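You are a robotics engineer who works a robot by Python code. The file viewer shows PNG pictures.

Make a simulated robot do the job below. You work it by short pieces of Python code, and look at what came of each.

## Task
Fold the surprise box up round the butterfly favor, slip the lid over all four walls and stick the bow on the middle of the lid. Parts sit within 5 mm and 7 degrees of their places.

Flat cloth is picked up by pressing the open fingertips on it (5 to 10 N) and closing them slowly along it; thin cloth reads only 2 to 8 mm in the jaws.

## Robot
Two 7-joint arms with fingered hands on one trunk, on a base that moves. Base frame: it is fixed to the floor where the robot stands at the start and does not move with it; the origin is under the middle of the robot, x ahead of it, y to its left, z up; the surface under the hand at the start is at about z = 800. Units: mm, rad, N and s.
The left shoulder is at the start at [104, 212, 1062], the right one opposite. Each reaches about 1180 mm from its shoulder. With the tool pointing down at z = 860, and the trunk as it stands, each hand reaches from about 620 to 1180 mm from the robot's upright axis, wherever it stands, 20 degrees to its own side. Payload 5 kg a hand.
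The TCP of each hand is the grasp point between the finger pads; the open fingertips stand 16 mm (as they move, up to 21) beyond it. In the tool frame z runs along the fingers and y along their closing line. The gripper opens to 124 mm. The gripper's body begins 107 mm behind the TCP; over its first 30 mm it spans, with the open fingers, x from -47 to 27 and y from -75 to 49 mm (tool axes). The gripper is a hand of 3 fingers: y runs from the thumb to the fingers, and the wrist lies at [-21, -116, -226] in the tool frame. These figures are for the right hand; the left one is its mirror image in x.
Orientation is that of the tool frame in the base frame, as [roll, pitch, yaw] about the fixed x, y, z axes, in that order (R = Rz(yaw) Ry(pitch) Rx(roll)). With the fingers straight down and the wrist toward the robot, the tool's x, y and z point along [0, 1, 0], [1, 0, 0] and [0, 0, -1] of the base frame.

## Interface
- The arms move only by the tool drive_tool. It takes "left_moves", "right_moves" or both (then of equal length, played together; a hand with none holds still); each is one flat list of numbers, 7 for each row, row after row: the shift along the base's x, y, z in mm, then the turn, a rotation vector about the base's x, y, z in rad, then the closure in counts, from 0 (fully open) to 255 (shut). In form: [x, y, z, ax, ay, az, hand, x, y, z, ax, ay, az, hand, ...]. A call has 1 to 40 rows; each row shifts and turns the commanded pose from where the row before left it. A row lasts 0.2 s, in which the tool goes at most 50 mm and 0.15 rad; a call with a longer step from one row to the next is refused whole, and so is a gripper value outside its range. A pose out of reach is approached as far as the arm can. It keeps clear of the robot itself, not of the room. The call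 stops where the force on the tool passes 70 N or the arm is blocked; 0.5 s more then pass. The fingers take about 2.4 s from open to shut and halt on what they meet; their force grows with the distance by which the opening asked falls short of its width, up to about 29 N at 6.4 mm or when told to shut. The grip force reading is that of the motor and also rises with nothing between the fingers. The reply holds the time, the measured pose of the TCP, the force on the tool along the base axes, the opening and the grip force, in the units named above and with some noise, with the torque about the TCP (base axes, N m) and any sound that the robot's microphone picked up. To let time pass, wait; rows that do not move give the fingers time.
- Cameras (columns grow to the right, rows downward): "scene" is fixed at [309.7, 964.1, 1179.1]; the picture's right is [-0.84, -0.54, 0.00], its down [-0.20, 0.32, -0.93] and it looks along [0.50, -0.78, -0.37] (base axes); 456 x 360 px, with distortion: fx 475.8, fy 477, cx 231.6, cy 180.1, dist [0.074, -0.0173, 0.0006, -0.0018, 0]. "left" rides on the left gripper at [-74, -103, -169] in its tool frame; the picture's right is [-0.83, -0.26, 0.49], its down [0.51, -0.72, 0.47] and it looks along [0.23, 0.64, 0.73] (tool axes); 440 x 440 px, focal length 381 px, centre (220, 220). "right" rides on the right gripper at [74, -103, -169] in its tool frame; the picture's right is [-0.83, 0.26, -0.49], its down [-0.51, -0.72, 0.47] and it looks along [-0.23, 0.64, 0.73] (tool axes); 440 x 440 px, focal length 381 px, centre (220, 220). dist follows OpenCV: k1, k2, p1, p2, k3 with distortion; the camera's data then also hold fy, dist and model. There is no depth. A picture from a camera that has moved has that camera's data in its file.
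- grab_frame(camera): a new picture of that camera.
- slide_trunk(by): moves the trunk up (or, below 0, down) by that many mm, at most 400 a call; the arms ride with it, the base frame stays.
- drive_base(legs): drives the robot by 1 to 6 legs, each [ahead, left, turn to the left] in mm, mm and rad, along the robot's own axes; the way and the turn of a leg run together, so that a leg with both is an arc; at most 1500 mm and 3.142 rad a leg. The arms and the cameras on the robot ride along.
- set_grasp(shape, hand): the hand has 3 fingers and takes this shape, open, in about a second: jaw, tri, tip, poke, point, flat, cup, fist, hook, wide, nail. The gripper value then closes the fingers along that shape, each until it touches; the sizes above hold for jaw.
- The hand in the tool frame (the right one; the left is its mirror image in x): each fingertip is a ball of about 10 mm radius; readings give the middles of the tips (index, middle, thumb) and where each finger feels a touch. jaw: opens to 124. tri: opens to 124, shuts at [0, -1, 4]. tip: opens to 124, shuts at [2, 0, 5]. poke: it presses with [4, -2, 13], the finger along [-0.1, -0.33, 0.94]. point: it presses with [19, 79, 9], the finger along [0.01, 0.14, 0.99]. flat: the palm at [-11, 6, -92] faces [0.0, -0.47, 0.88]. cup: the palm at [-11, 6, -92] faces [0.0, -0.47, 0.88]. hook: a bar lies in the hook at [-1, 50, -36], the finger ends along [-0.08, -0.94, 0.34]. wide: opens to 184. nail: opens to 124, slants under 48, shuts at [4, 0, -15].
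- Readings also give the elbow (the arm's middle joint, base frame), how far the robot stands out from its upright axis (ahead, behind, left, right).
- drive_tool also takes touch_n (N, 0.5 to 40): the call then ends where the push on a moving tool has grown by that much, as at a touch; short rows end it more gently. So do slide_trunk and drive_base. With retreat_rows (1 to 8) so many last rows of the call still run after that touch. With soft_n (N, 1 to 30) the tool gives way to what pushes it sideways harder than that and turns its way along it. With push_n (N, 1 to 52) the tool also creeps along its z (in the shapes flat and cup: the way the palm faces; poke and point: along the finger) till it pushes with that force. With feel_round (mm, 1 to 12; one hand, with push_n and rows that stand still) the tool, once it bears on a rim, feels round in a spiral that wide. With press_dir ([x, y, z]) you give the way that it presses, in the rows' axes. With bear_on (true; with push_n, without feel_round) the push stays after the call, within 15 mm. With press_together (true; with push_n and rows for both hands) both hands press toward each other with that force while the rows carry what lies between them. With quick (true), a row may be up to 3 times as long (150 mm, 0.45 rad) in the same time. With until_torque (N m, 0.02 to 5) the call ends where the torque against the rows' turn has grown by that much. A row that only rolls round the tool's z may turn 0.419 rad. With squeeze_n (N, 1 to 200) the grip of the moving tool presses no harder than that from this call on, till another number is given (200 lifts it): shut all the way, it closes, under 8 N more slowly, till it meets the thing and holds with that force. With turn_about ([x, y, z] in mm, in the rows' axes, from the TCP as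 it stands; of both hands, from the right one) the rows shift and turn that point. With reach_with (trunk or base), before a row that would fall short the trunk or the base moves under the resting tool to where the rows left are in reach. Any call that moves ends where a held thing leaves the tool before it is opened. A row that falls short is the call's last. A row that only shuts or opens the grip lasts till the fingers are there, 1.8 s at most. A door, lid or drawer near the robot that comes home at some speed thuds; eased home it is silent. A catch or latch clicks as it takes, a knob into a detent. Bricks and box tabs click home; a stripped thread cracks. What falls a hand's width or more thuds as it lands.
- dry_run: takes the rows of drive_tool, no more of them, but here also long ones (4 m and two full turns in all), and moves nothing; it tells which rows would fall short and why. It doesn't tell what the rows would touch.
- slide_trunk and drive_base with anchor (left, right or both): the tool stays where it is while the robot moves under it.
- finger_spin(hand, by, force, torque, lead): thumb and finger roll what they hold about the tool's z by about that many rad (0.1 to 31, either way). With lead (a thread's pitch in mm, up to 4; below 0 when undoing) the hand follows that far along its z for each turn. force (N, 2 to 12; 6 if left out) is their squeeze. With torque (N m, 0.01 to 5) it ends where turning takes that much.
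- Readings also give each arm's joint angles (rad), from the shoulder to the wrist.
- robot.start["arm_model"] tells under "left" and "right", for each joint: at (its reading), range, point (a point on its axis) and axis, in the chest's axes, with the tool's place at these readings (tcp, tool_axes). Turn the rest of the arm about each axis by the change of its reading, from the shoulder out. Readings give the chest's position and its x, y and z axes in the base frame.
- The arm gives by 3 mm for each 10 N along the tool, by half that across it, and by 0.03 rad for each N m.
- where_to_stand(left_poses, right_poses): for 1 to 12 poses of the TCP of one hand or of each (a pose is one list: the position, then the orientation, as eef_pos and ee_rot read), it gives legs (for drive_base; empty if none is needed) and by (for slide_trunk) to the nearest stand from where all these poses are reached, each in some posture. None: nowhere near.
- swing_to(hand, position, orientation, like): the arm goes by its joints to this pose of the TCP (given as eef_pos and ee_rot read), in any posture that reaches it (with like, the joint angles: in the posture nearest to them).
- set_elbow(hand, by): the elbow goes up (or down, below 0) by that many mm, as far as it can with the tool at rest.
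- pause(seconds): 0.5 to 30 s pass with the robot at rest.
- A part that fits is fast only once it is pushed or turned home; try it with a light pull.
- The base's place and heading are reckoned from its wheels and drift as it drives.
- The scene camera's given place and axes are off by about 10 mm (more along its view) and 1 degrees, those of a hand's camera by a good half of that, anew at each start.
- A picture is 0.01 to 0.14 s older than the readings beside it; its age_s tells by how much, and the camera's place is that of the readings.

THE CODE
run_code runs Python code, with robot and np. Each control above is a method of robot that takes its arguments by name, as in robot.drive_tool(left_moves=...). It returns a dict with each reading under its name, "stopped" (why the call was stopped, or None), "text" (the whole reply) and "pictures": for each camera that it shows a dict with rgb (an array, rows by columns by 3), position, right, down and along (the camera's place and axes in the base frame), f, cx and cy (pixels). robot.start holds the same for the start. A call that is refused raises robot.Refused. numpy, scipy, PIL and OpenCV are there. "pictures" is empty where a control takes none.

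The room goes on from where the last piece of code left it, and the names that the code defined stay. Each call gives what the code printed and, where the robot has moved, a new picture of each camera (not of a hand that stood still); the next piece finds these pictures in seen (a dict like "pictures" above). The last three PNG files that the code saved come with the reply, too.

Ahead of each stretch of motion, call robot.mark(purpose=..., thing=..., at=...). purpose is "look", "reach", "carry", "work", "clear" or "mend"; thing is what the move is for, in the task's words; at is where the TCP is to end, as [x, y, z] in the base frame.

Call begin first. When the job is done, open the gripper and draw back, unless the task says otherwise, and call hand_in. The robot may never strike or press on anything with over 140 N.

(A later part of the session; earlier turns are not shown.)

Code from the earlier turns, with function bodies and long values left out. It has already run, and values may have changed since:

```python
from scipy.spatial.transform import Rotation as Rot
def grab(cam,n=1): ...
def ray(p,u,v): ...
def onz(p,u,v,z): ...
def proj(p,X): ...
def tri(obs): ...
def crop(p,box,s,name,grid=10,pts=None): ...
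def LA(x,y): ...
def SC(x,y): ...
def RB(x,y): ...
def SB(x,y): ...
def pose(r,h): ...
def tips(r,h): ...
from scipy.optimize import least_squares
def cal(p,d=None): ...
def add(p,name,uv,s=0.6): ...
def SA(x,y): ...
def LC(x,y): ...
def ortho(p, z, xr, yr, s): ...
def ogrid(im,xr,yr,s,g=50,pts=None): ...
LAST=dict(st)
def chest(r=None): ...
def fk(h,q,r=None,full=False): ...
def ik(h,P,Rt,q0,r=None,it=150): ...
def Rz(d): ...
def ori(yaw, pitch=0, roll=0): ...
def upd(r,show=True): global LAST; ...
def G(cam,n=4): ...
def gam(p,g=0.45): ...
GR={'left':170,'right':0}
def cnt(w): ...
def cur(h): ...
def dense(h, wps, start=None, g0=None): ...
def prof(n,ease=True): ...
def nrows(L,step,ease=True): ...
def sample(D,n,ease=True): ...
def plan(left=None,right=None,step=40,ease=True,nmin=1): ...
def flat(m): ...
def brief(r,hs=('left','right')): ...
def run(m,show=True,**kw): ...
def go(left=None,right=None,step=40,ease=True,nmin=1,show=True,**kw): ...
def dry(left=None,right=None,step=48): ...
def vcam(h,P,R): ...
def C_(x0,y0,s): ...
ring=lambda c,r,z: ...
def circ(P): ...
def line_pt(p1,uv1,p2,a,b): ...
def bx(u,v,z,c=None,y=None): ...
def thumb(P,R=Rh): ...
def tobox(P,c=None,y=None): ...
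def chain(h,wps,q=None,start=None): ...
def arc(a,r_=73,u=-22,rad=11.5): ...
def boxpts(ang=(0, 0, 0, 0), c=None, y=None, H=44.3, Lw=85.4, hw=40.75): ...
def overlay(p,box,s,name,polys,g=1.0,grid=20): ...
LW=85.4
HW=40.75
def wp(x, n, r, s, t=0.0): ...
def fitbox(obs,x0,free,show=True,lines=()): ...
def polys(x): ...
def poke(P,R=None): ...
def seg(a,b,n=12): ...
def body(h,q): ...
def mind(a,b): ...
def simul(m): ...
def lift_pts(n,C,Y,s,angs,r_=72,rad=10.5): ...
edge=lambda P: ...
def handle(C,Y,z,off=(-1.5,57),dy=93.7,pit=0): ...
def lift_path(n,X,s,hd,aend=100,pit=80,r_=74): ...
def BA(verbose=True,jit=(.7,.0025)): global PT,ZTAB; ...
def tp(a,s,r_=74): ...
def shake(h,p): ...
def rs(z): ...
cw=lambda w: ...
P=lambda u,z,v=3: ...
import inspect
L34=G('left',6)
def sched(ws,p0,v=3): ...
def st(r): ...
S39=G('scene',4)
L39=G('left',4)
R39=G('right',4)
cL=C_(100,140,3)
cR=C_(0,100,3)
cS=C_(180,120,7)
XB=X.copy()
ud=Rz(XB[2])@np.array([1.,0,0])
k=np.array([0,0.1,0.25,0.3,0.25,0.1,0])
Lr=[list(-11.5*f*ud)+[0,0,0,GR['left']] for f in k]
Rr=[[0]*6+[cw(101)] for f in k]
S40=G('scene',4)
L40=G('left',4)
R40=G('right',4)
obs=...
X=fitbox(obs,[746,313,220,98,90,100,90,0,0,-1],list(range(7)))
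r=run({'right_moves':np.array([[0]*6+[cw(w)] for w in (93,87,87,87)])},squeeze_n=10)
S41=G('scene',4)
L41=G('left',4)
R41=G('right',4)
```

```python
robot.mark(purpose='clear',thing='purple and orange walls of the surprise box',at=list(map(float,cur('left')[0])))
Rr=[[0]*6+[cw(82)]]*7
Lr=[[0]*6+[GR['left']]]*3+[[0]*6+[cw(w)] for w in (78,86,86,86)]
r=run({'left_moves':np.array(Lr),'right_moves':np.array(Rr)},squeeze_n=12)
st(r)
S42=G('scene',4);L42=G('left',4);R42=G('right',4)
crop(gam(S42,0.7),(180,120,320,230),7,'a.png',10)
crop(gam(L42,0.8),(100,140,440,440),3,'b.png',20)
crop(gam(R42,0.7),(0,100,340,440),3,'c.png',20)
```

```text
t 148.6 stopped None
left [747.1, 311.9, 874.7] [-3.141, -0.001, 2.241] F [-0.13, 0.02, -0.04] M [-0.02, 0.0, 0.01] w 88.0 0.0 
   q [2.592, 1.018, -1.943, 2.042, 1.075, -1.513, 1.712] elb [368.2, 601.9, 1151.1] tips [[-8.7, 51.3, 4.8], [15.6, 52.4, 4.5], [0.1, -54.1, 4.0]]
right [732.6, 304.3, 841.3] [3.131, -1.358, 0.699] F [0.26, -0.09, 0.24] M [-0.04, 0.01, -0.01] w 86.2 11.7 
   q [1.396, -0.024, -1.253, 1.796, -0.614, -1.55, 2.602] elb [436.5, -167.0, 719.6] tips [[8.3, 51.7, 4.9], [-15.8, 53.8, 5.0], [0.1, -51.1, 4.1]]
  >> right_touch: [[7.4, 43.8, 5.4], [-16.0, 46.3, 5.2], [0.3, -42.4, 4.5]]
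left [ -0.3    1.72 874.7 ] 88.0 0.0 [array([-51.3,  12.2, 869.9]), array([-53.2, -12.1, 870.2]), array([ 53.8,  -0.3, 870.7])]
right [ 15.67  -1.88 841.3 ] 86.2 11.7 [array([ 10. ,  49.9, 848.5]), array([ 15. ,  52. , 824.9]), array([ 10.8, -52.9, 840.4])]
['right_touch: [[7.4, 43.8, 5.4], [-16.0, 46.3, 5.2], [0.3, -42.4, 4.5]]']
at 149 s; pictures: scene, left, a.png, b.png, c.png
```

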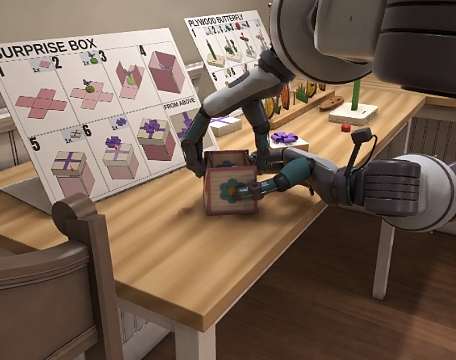

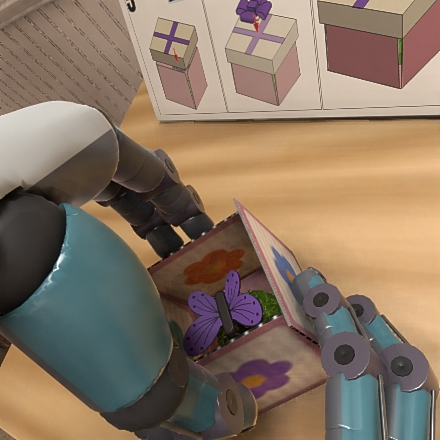

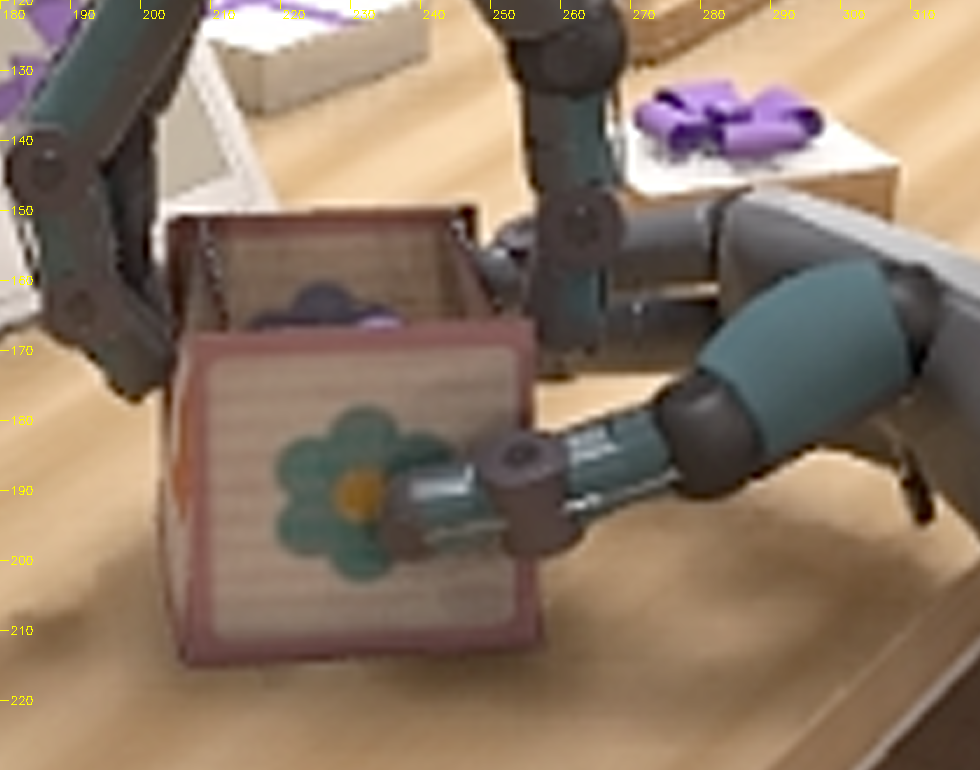

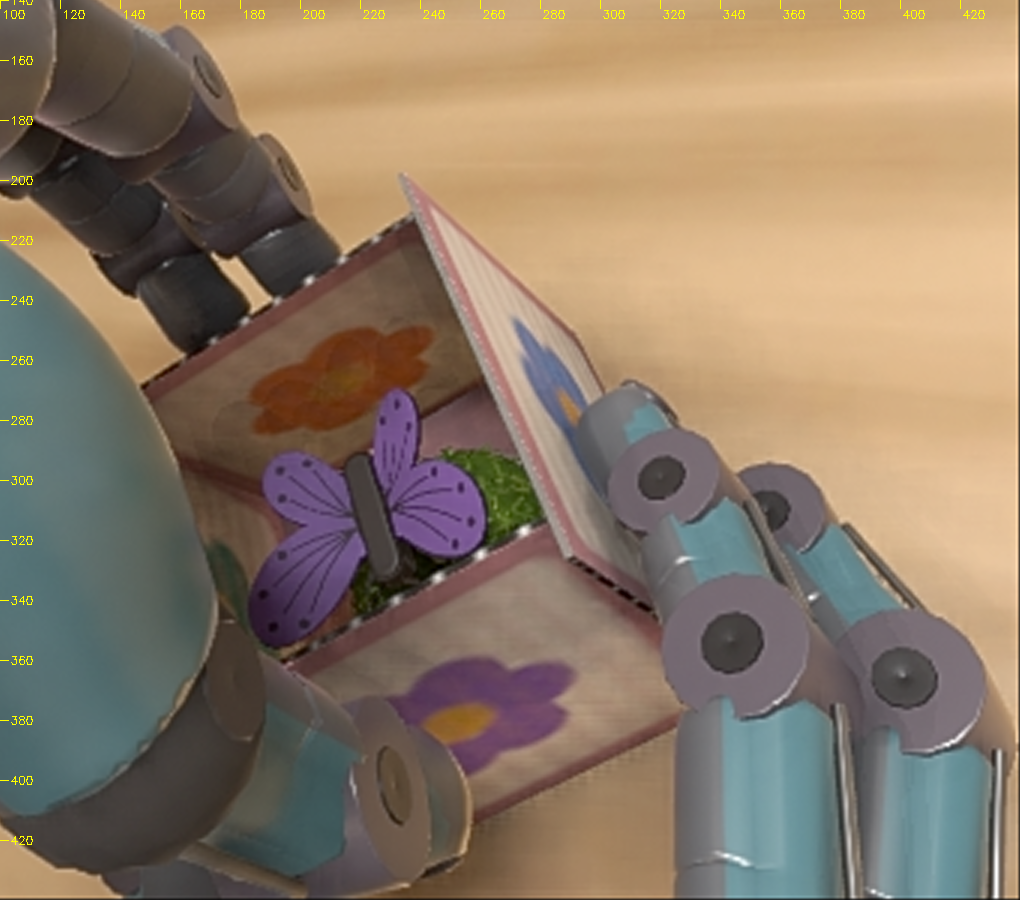

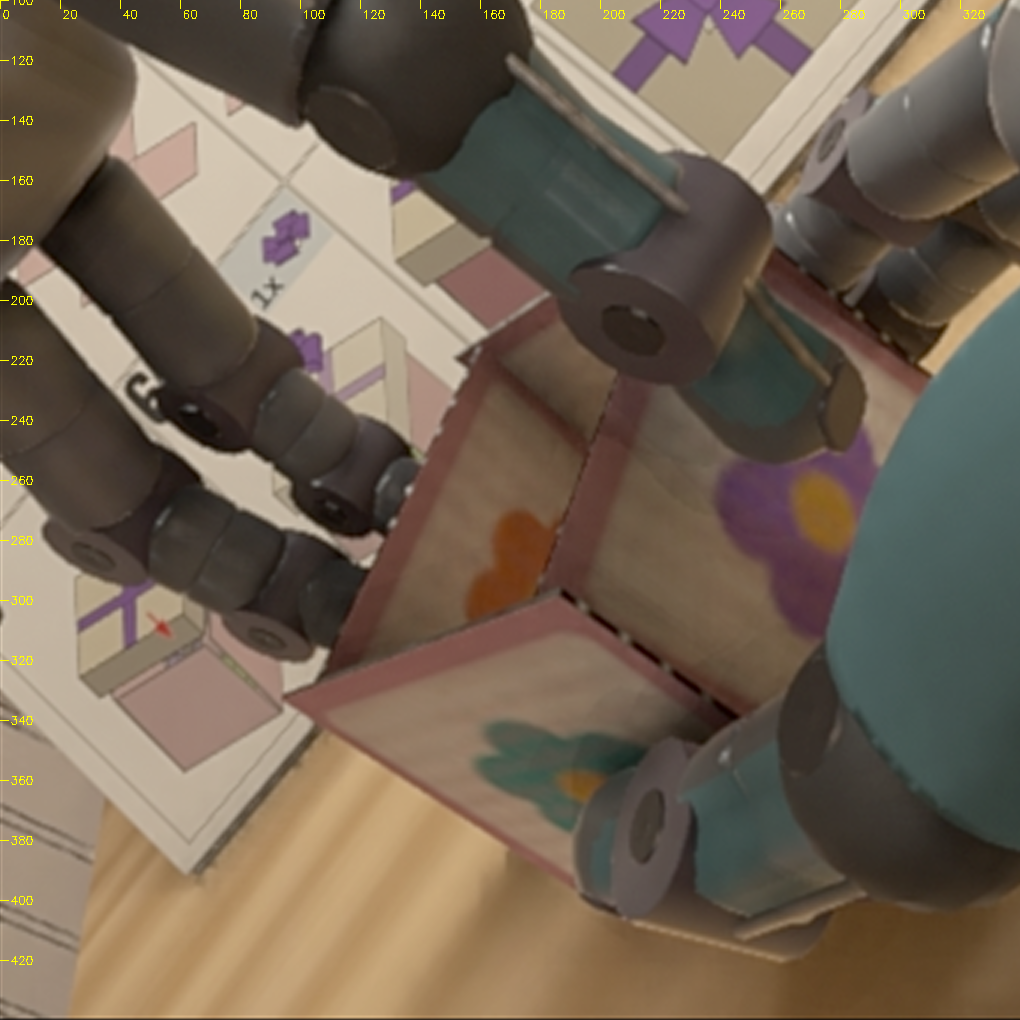

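```python
obs=[(L42,cL(402,173),'blue',LW,HW),(L42,cL(568,558),'blue',LW,-HW),
(R42,cR(456,358),'blue',LW,HW),(R42,cR(283,693),'teal',LW,-HW),(R42,cR(562,591),'teal',LW,HW),
(S42,cS(476,206),'blue',LW,-HW),(S42,cS(534,319),'teal',LW,HW),(S42,cS(190,336),'teal',LW,-HW),(S42,cS(543,646),'teal',0,HW),(S42,cS(185,664),'teal',0,-HW),(S42,cS(168,217),'blue',LW,HW)]
lines=[(L42,cL(410,216),'orange',(LW,-HW),(LW,HW)),(L42,cL(143,385),'orange',(LW,-HW),(LW,HW)),(L42,cL(545,521),'purple',(LW,-HW),(LW,HW)),(L42,cL(290,662),'purple',(LW,-HW),(LW,HW)),
(R42,cR(545,575),'purple',(LW,-HW),(LW,HW)),(R42,cR(615,385),'purple',(LW,-HW),(LW,HW)),(R42,cR(335,655),'orange',(LW,-HW),(LW,HW)),(R42,cR(455,400),'orange',(LW,-HW),(LW,HW))]
X42=fitbox(obs,[748,313,220,97,93,99,93,0,0,-1],list(range(7)),lines=lines)
X42b=fitbox(obs,X42,list(range(10)),lines=lines)
X34=np.array([735.87,307.41,218.04]);c=C_(60,100,3)
f34={'wingFR':c(423,375),'wingFL':c(290,618),'bodyA':c(384,441),'bodyB':c(410,562),'wingBL':c(305,442)}
f42={'wingFR':cL(397,390),'wingFL':cL(274,646),'bodyA':cL(356,453),'bodyB':cL(385,578),'wingBL':cL(282,453)}
for k in f34:
    z=860 if 'wing' in k else 853
    a=tobox(onz(cal(L34),f34[k],z),X34,X34[2]);b=tobox(onz(cal(L42),f42[k],z),X42,X42[2]);print(k,a,b,b-a)
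overlay(L42,(100,140,440,440),3,'b.png',polys(X42),0.8)
overlay(R42,(0,100,340,440),3,'c.png',polys(X42),0.7)
overlay(S42,(180,120,320,230),7,'a.png',polys(X42),0.7)
```

```text
fit [749.52 311.56 219.64  96.84  93.58  98.81  92.46   0.     0.    -1.  ] res [ 0.8  0.1  0.4 -0.3 -0.6  2.9  1.6  0.3  0.2  0.4  0.7  0.2 -0.5 -0.
 -0.3 -0.3 -2.4  0.1  1.7  0.1 -0.1  0.5  0.5 -0.5 -0.3  1.4 -0.7 -1.2
 -0.8  0.8]
fit [748.58 311.43 219.66  96.83  92.63  99.02  93.     0.47  -0.08  -0.11] res [ 0.4 -0.4  0.3  0.  -1.4  1.2  1.   0.3 -0.1  0.1  1.  -0.5 -0.1 -0.3
  0.2 -0.5 -1.8 -0.1  2.2 -0.   0.2 -0.2  0.5  0.2 -0.5  0.8 -0.2 -0.1
 -1.1 -0.2]
Traceback (most recent call last):
  File "code82", line 13, in <module>
    a=tobox(onz(cal(L34),f34[k],z),X34,X34[2]);b=tobox(onz(cal(L42),f42[k],z),X42,X42[2]);print(k,a,b,b-a)
            ~~~^^^^^^^^^^^^^^^^^^^
TypeError: onz() missing 1 required positional argument: 'z'
at 149 s; pictures: none, as the robot has not moved
```

```python
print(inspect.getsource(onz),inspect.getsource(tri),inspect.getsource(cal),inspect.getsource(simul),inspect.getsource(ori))
for k in f34:
    z=860 if 'wing' in k else 853
    a=tobox(onz(cal(L34),*f34[k],z),X34,X34[2]);b=tobox(onz(cal(L42),*f42[k],z),X42,X42[2]);print(k,a,b,b-a)
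overlay(L42,(100,140,440,440),3,'b.png',polys(X42),0.8)
overlay(R42,(0,100,340,440),3,'c.png',polys(X42),0.7)
overlay(S42,(180,120,320,230),7,'a.png',polys(X42),0.7)
```

```text
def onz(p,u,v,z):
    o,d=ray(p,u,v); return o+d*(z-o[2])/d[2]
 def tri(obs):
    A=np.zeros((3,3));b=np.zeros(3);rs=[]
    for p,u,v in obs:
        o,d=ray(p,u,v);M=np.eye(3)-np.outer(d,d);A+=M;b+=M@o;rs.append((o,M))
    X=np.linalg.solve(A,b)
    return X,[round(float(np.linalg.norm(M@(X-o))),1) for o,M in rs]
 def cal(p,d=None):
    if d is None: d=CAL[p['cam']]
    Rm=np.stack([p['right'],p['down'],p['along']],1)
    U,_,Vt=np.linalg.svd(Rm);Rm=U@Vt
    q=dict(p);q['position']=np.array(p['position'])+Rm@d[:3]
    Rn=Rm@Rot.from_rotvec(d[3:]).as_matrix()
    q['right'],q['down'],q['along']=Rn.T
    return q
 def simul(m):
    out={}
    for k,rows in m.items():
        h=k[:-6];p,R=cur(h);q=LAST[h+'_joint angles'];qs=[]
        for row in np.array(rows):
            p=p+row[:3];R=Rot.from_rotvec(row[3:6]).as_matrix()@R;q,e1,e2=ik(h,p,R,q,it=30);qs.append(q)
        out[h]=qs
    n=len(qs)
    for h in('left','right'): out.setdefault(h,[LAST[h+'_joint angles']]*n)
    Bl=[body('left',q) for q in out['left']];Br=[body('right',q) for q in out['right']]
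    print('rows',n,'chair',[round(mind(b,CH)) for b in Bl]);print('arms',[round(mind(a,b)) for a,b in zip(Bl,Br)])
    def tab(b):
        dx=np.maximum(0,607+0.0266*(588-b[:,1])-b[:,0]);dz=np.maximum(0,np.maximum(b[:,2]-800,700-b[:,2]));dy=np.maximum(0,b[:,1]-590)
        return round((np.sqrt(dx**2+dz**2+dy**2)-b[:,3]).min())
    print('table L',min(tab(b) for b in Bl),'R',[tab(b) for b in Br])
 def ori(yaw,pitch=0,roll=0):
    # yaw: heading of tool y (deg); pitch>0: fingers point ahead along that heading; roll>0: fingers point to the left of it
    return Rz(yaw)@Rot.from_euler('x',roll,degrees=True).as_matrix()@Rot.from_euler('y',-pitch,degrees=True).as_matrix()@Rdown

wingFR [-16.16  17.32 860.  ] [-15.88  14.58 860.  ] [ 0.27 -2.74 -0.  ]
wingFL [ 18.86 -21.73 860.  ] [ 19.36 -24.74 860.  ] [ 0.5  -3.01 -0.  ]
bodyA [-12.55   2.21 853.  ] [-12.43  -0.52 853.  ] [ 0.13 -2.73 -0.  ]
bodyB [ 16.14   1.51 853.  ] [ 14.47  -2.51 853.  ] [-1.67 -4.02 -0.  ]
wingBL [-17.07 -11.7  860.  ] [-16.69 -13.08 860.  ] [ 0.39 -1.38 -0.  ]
at 149 s; pictures: b.png, c.png, a.png
```

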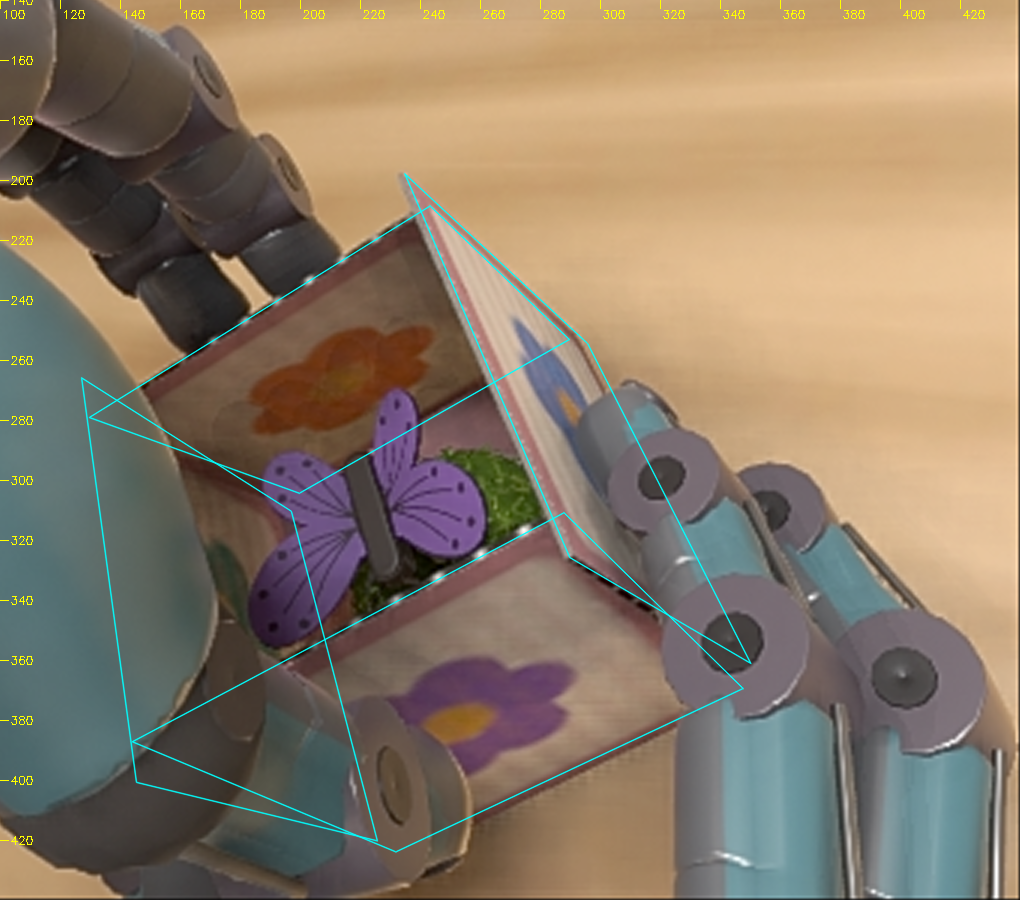

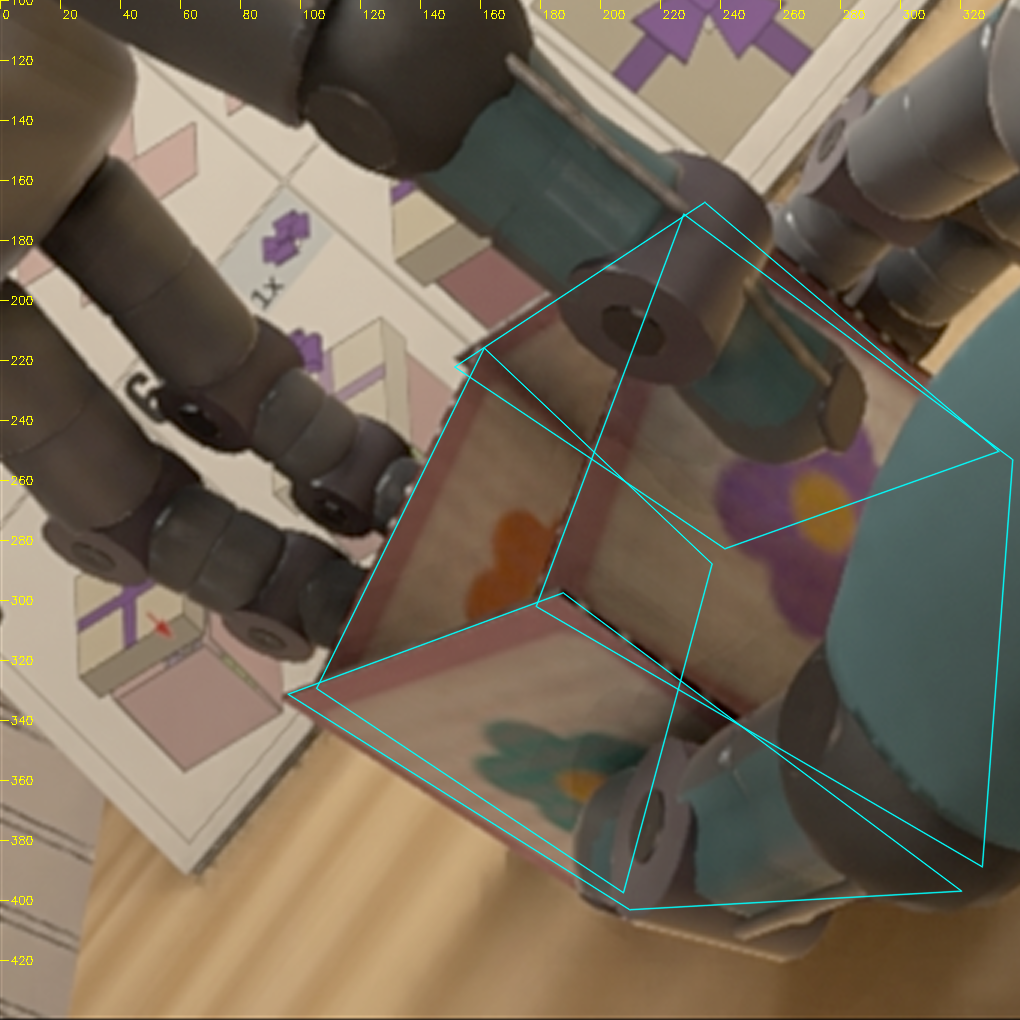

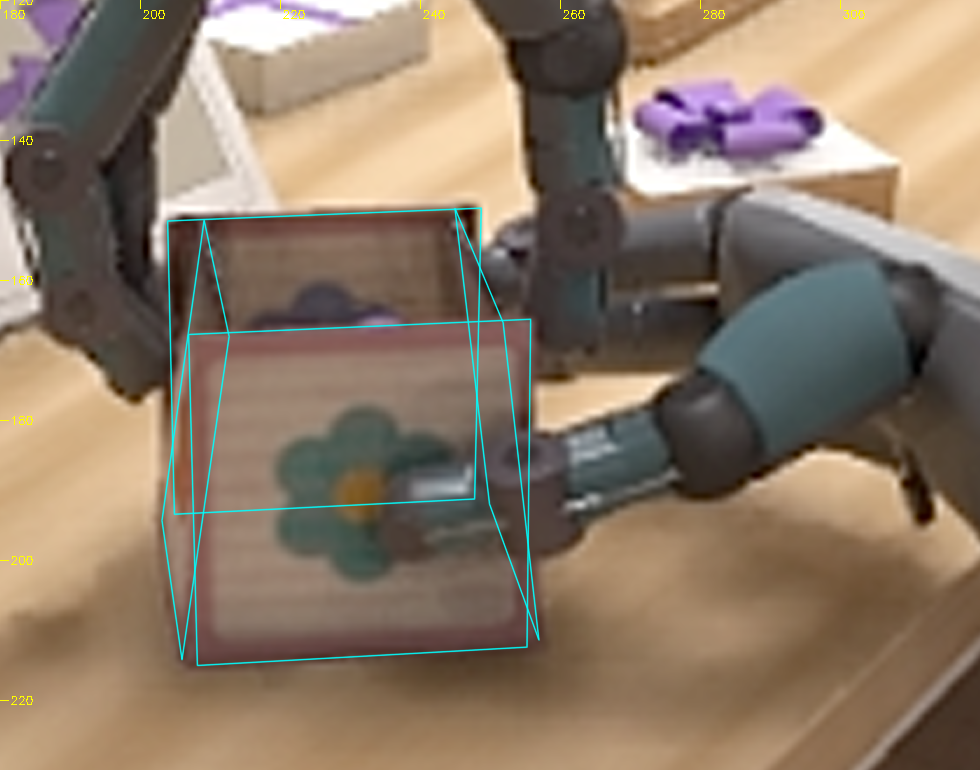

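```python
XB=X42b.copy()
pl,Rl=cur('left')
LIDC=np.array([1026,-45.2,824.]);lidyaw=-5.6
pre=np.array([1022,-44,885.])
wps=[(pl+[0,0,30],None,cw(96)),(pl+[12,-14,62],None,cw(104)),([885,130,955],ori(18),cw(118)),(pre,ori(lidyaw),cw(130))]
m=plan(left=wps,step=45)
print(m['left_moves'].round(1));simul(m)
dry(left=wps+[([1026,-45,819.5],None,None)])
```

```text
[[  0.    0.   10.9   0.    0.    0.  131. ]
 [  2.1  -2.4  32.2   0.    0.    0.  118. ]
 [ 21.3 -25.8  23.5  -0.   -0.   -0.  108. ]
 [ 26.  -34.4   6.5  -0.   -0.   -0.1 104. ]
 [ 25.8 -34.9   3.8  -0.   -0.   -0.1 100. ]
 [ 25.8 -35.1   2.2  -0.   -0.   -0.1  97. ]
 [ 26.  -34.9   1.   -0.   -0.   -0.1  93. ]
 [ 26.5 -34.6  -1.   -0.   -0.   -0.1  90. ]
 [ 26.4 -34.   -6.8   0.    0.   -0.1  86. ]
 [ 25.8 -33.  -11.8   0.    0.   -0.1  83. ]
 [ 25.2 -31.9 -15.7   0.    0.   -0.1  80. ]
 [ 24.6 -30.9 -18.4   0.    0.   -0.1  77. ]
 [ 14.6 -18.1 -12.    0.    0.   -0.   75. ]
 [  4.8  -6.   -4.1   0.    0.   -0.   75. ]]
rows 14 chair [246, 258, 265, 266, 267, 269, 272, 278, 286, 297, 311, 330, 344, 349]
arms [78, 102, 118, 122, 128, 132, 134, 133, 127, 116, 100, 81, 69, 65]
table L 138 R [19, 19, 19, 19, 19, 19, 19, 19, 19, 19, 19, 19, 19, 19]
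every row is in reach
left fingertips at the last pose, as now bent (base frame): [[1077.0, -58.0, 815.0], [1079.0, -34.0, 815.0], [972.0, -40.0, 816.0]]
at 149 s; pictures: scene
```

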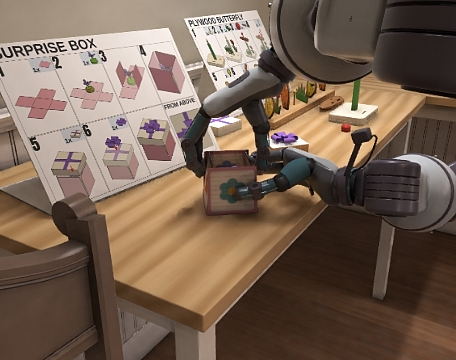

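```python
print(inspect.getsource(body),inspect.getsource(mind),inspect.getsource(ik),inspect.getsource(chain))
def track(h,m):
    p,R=cur(h);q=LAST[h+'_joint angles'];out=[]
    for row in np.array(m[h+'_moves']):
        p=p+row[:3];R=Rot.from_rotvec(row[3:6]).as_matrix()@R;q,e1,e2=ik(h,p,R,q,it=30);out.append((p,R,q))
    return out
m2=plan(left=wps+[([1026,-45,819.5],None,None)],step=45)
tr=track('left',m2);q=tr[-1][2];print(np.round(q,2))
Bl=body('left',q);Br=body('right',LAST['right_joint angles'])
D=np.linalg.norm(Bl[:,None,:3]-Br[None,:,:3],axis=2)-Bl[:,None,3]-Br[None,:,3]
i,j=np.unravel_index(D.argmin(),D.shape);print(D.min(),i,Bl[i],j,Br[j]);print(Bl.round(0))
print(robot.dry_run(**flat(m2)))
```

```text
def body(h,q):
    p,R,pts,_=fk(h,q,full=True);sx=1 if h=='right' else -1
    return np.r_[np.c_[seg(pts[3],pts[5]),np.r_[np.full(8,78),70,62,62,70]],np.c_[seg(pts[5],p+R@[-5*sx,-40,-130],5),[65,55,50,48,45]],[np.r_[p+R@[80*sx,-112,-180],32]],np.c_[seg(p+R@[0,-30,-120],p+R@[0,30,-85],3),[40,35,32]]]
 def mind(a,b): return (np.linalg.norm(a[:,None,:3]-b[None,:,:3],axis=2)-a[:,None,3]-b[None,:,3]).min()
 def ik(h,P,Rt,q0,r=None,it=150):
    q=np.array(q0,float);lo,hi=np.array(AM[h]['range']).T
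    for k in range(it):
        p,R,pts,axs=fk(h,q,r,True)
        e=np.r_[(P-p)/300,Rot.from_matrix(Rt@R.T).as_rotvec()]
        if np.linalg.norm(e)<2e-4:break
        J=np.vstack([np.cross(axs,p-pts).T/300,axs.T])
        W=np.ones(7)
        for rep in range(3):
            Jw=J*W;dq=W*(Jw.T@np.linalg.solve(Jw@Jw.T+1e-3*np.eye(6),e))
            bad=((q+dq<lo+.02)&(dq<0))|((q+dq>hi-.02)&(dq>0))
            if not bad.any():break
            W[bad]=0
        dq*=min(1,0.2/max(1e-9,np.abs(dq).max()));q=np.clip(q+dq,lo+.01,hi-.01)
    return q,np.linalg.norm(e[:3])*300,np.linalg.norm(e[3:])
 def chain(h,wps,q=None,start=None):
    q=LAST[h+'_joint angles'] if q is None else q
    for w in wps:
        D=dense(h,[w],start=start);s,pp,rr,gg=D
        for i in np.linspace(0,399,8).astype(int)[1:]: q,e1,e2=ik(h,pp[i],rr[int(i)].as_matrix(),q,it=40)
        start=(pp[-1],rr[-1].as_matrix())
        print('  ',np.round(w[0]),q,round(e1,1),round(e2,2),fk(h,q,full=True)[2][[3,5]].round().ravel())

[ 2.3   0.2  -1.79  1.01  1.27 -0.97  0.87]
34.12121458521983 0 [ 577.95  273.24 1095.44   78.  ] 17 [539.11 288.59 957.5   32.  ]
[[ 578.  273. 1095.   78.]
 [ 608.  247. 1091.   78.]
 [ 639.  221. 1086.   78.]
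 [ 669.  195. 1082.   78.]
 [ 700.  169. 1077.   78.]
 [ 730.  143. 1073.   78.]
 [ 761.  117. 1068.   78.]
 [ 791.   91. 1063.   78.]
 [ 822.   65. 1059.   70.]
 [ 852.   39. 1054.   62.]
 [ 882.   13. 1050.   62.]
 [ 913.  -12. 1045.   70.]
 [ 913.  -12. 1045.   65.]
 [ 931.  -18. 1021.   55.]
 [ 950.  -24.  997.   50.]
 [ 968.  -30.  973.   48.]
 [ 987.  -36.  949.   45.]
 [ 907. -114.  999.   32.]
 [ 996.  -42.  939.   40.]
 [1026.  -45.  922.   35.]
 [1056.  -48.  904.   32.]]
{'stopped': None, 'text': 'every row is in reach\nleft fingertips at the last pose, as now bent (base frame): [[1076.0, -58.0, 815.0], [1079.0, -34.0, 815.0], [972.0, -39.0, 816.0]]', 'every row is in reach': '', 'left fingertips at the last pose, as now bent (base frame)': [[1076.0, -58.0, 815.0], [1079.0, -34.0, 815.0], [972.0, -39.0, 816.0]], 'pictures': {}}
at 149 s; pictures: scene
```

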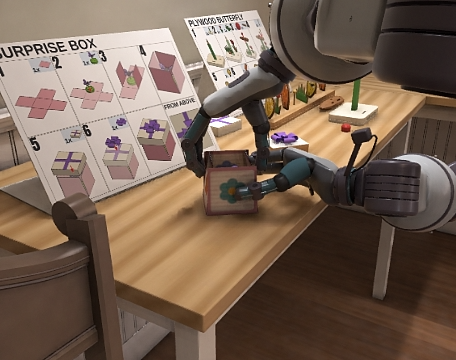

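```python
robot.mark(purpose='reach',thing='lid',at=[1026.,-45.,819.5])
r=run(m)
st(r)
S43=G('scene',4);L43=G('left',6);R43=G('right',4)
crop(gam(S43,0.7),(180,120,320,230),7,'a.png',10)
crop(gam(L43,0.9),(0,0,440,440),2.3,'b.png',20)
crop(gam(R43,0.7),(0,100,340,440),3,'c.png',20)
```

```text
t 151.9 stopped None
left [1021.7, -44.5, 883.2] [-3.14, -0.002, 1.471] F [-0.2, 1.1, 0.0] M [0.04, -0.03, 0.07] w 117.1 0.0 
   q [2.354, 0.209, -1.747, 1.021, 1.3, -1.047, 0.833] elb [574.6, 278.2, 1126.6] tips [[-7.9, 70.1, 3.7], [15.9, 74.6, 3.0], [-0.2, -75.2, 0.8]]
  >> right_touch: [[8.7, 44.5, 4.9], [-16.2, 45.7, 5.0], [-0.1, -41.9, 3.5]]
left [ 16.87 448.32 883.2 ] 117.1 0.0 [array([-26.7, 503.8, 879.4]), array([-46.8, 490.2, 880.1]), array([ 69.8, 394.9, 882.5])]
right [ 16.87  -4.85 841.3 ] 83.3 5.0 [array([  9.9,  47.9, 848.9]), array([ 14.9,  49.8, 825.6]), array([ 14.2, -55.9, 840.6])]
['right_touch: [[8.7, 44.5, 4.9], [-16.2, 45.7, 5.0], [-0.1, -41.9, 3.5]]']
at 152 s; pictures: scene, left, a.png, b.png, c.png
```

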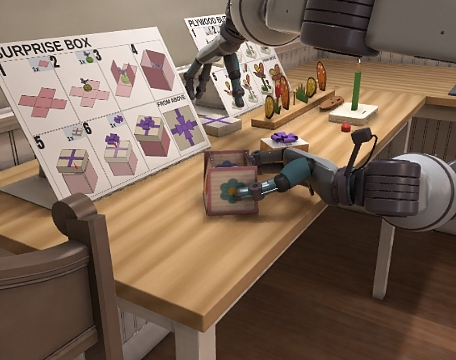

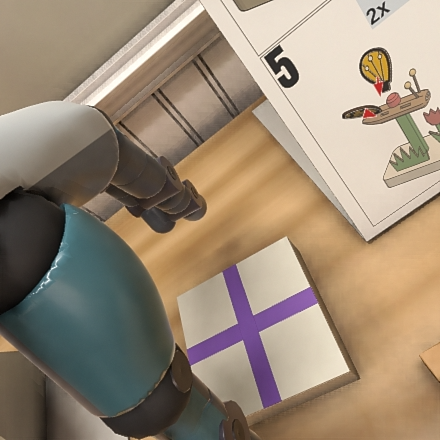

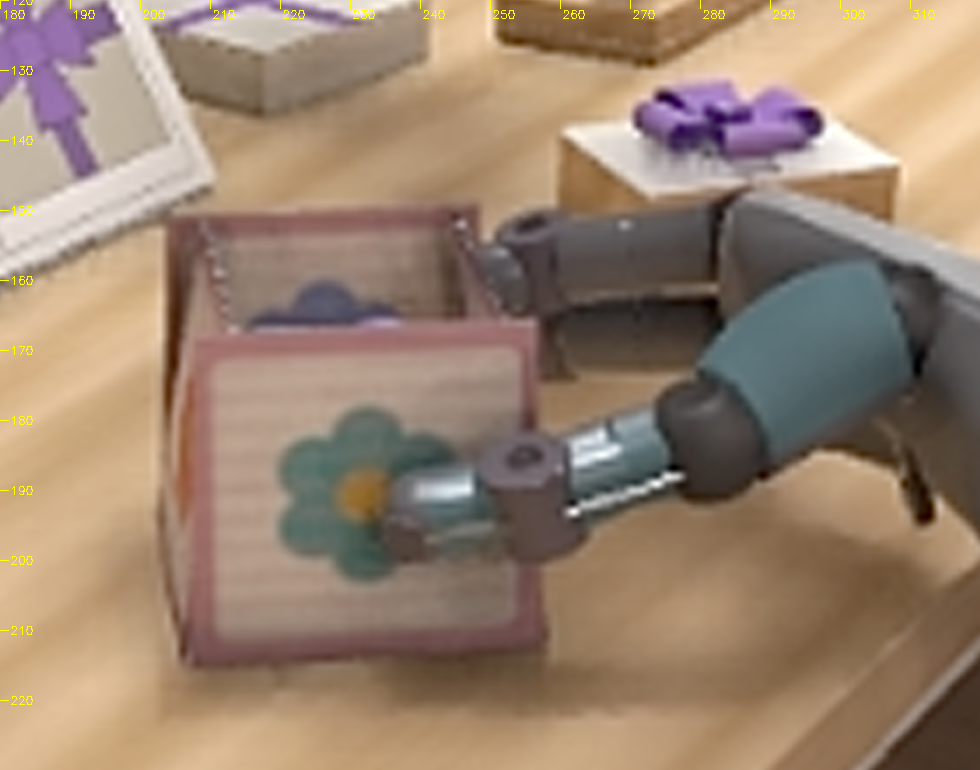

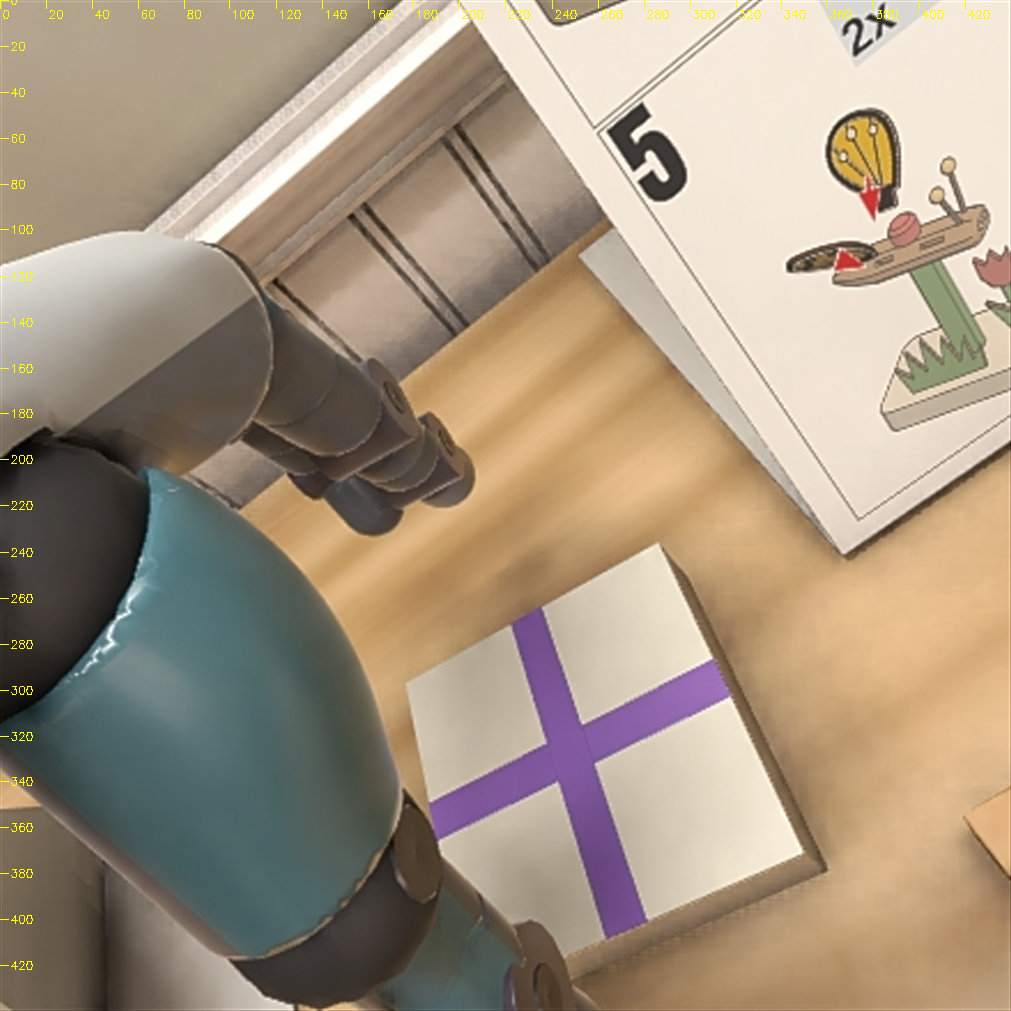

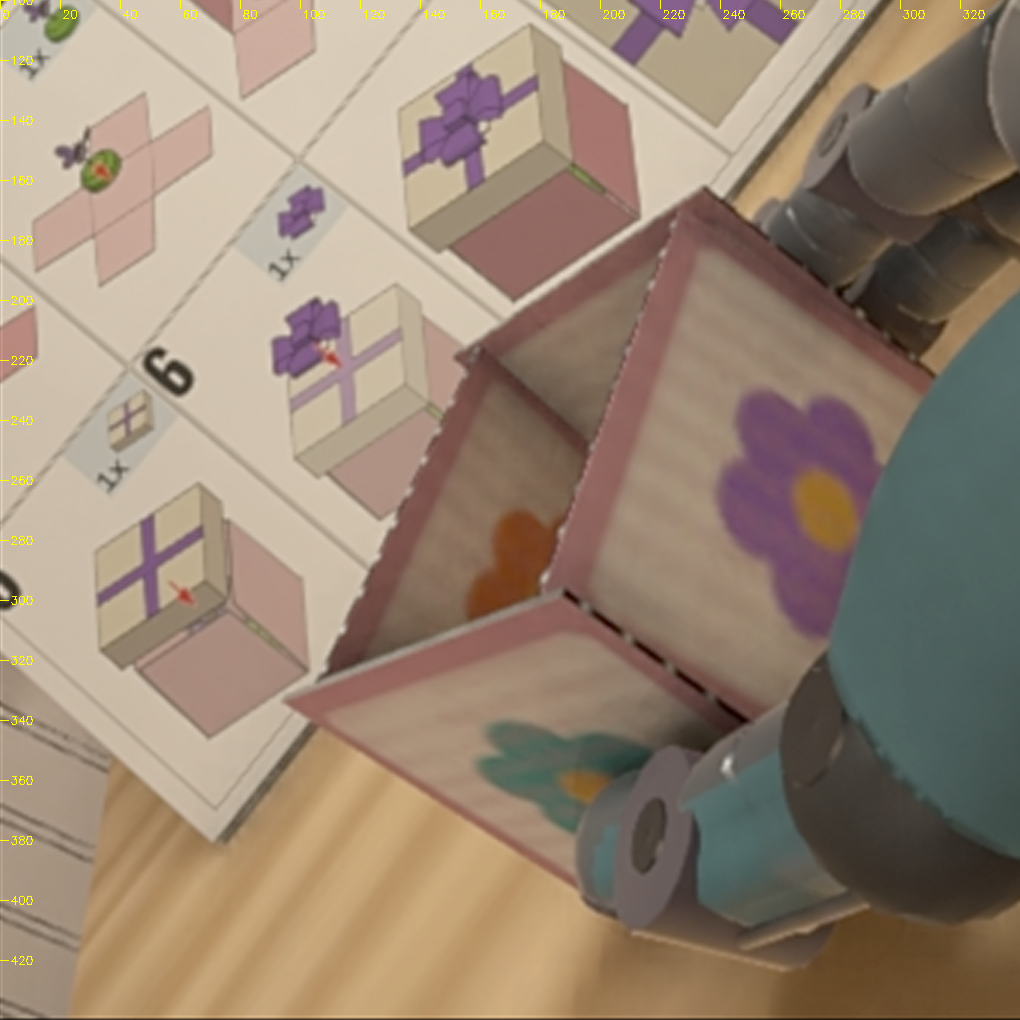

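```python
crop(gam(S42,0.8),(0,10,240,230),4.4,'a.png',20)
crop(gam(S43,0.8),(0,10,240,230),4.4,'b.png',20)
crop(gam(R43,0.8),(0,0,440,440),2.3,'c.png',20)
print(r['text'])
```

```text
time_s: 151.9
left_eef_pos: [1021.7, -44.5, 883.2]
left_ee_rot: [-3.14, -0.002, 1.471]
left_wrist_force: [-0.2, 1.1, 0.0]
left_moment: [0.04, -0.03, 0.07]
left_gripper_width: 117.1
left_gripper_force: 0.0
left_shape: wide
left_fingertips: [[-7.9, 70.1, 3.7], [15.9, 74.6, 3.0], [-0.2, -75.2, 0.8]]
left_joint angles: [2.354, 0.209, -1.747, 1.021, 1.3, -1.047, 0.833]
left_elbow: [574.6, 278.2, 1126.6]
right_eef_pos: [732.5, 304.4, 841.3]
right_ee_rot: [3.139, -1.358, 0.691]
right_wrist_force: [-1.1, -0.1, 0.9]
right_moment: [0.05, 0.05, 0.01]
right_gripper_width: 83.3
right_gripper_force: 5.0
right_shape: wide
right_fingertips: [[8.9, 52.7, 5.4], [-14.9, 54.6, 5.4], [-0.1, -51.1, 2.6]]
right_touch: [[8.7, 44.5, 4.9], [-16.2, 45.7, 5.0], [-0.1, -41.9, 3.5]]
right_joint angles: [1.395, -0.021, -1.258, 1.791, -0.613, -1.548, 2.615]
right_elbow: [435.6, -167.9, 725.0]
left joints allow a turn about the tool's z of: [1.222, -1.222]
trunk travel left (down, up): [-252.0, 311.0]
robot x, y, heading: [-4.3, 3.3, 0.001]
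stands out: [1121.0, 299.0, 366.0, 283.0]
chest position: [86.4, 0.7, 1079.5]
chest axes: [[0.7979, 0.0001, -0.6027], [-0.0001, 1.0, 0.0], [0.6027, 0.0, 0.7979]]
at 152 s; pictures: a.png, b.png, c.png
```

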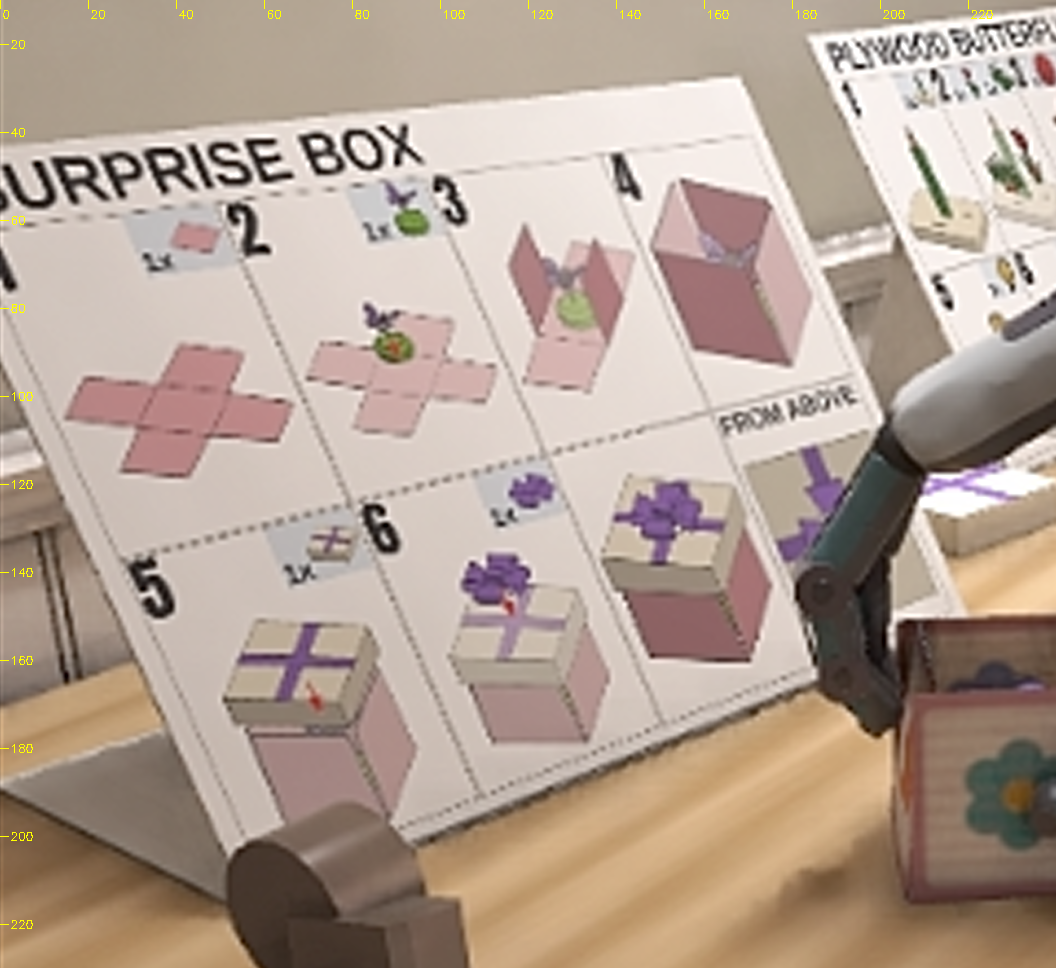

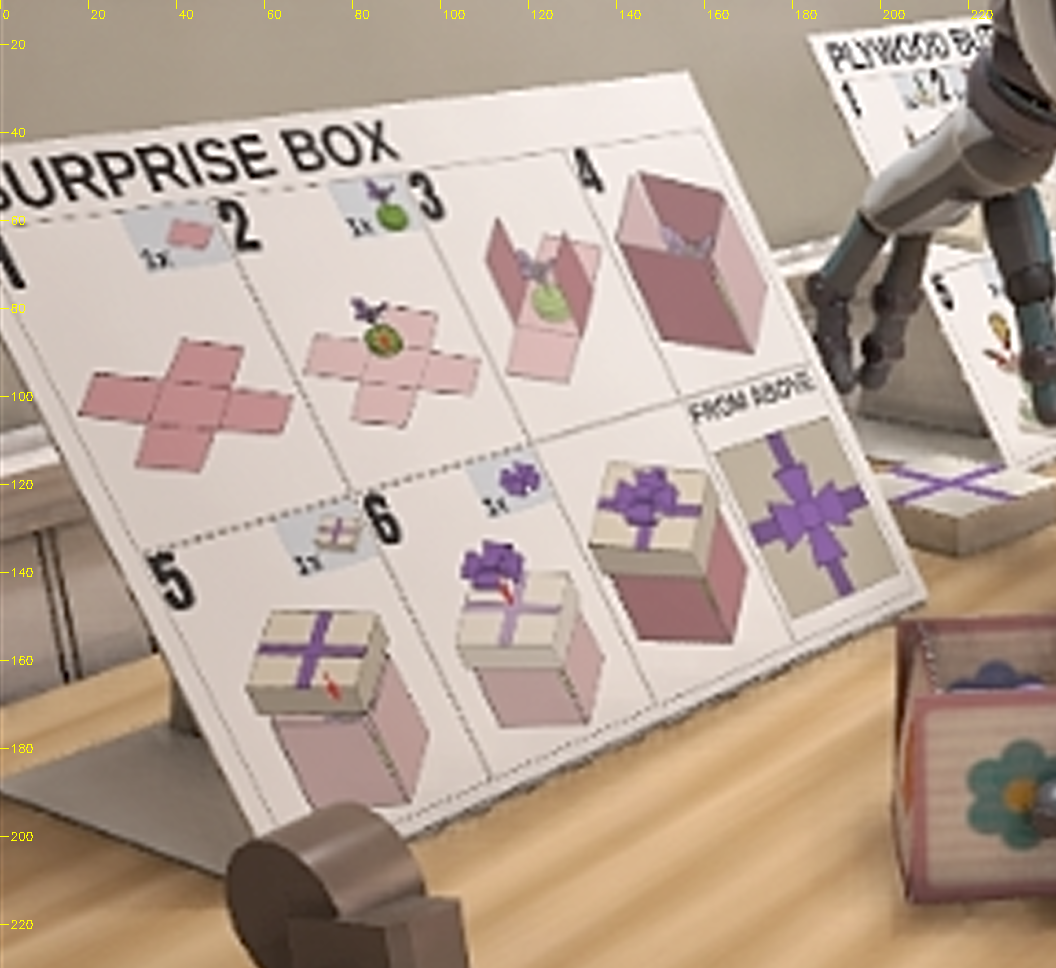

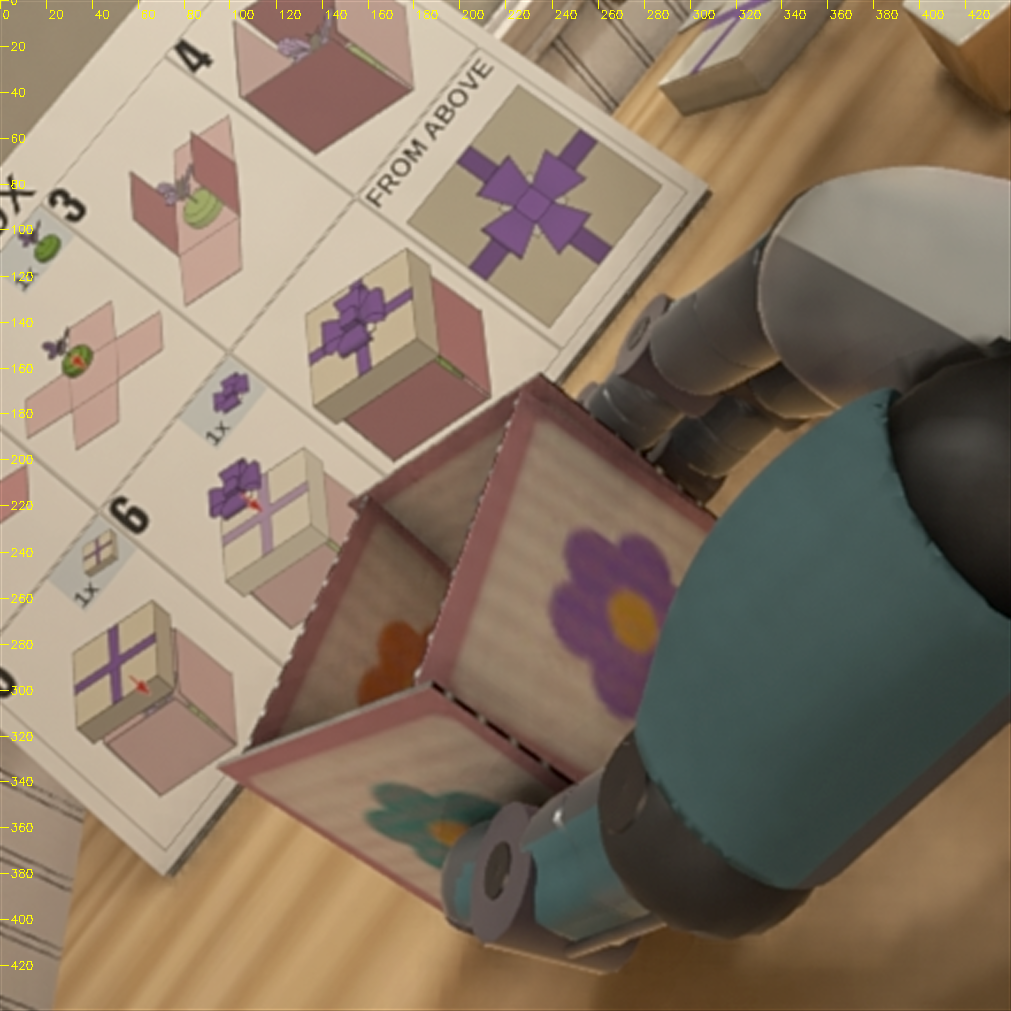

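```python
a=C_(0,10,4.4);b=C_(0,0,2.3);cs,cr=cal(S43),cal(R43)
F={'BR':(a(927,601),b(710,190)),'m34':(a(683,398),b(357,200)),'m23':(a(529,442),b(229,352)),'m12':(a(357,493),b(97,508))}
PA={}
for k,(u,v) in F.items():
    PA[k],e=tri([(cs,*u),(cr,*v)]);print(k,PA[k],e)
PA['BL']=onz(cr,*b(168,876),802);print('BL',PA['BL'])
pts=np.array(list(PA.values()));c0=pts.mean(0);n=np.linalg.svd(pts-c0)[2][-1];n*=np.sign(n[2]);print('normal',n,'lean',np.degrees(np.arccos(n[2])))
o,d=ray(cs,*a(690,70));PA['TR']=o+d*((c0-o)@n)/(d@n);print('TR',PA['TR'])
bef={'TR':a(738,76),'m34':a(711,412),'m23':a(545,455),'m12':a(355,503)}
def mv(z,P): return Rz(z[2])@(P-PA['BR'])+PA['BR']+[z[0],z[1],0]
s=least_squares(lambda z:np.concatenate([proj(cs,mv(z,PA[k]))[0]-proj(cs,PA[k])[0]-(np.array(bef[k])-(a(690,70) if k=='TR' else F[k][0])) for k in bef]),[0,0,0]);print(s.x,s.fun.round(1))
PB={k:mv(s.x,PA[k]) for k in PA}
for k in PA: print(k,PB[k].round(),PA[k].round(),np.linalg.norm(PB[k]-PA[k]).round())
mid=lambda P:(P['BL']+P['TR'])/2;print('middle moved',np.linalg.norm(mid(PA)-mid(PB)))
```

```text
BR [954.32  79.81 801.39] [1.4, 1.4]
m34 [1020.62  190.03  925.  ] [0.1, 0.1]
m23 [1024.27  290.69  925.36] [0.7, 0.7]
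m12 [1022.25  391.15  926.5 ] [1.2, 1.2]
BL [960.91 503.91 802.  ]
normal [-0.89  0.01  0.46] lean 62.400361364851165
TR [1093.37   86.67 1066.41]
[-38.07  18.31  -4.77] [ 0.  -0.1  0.2 -0.2 -0.3 -0.2  0.1  0.3]
BR [916.  98. 801.] [954.  80. 801.] 42.0
m34 [991. 202. 925.] [1021.  190.  925.] 32.0
m23 [1003.  302.  925.] [1024.  291.  925.] 24.0
m12 [1010.  403.  927.] [1022.  391.  927.] 17.0
BL [958. 520. 802.] [961. 504. 802.] 17.0
TR [1055.   93. 1066.] [1093.   87. 1066.] 39.0
middle moved 23.436627418135267
at 152 s; pictures: none, as the robot has not moved
```

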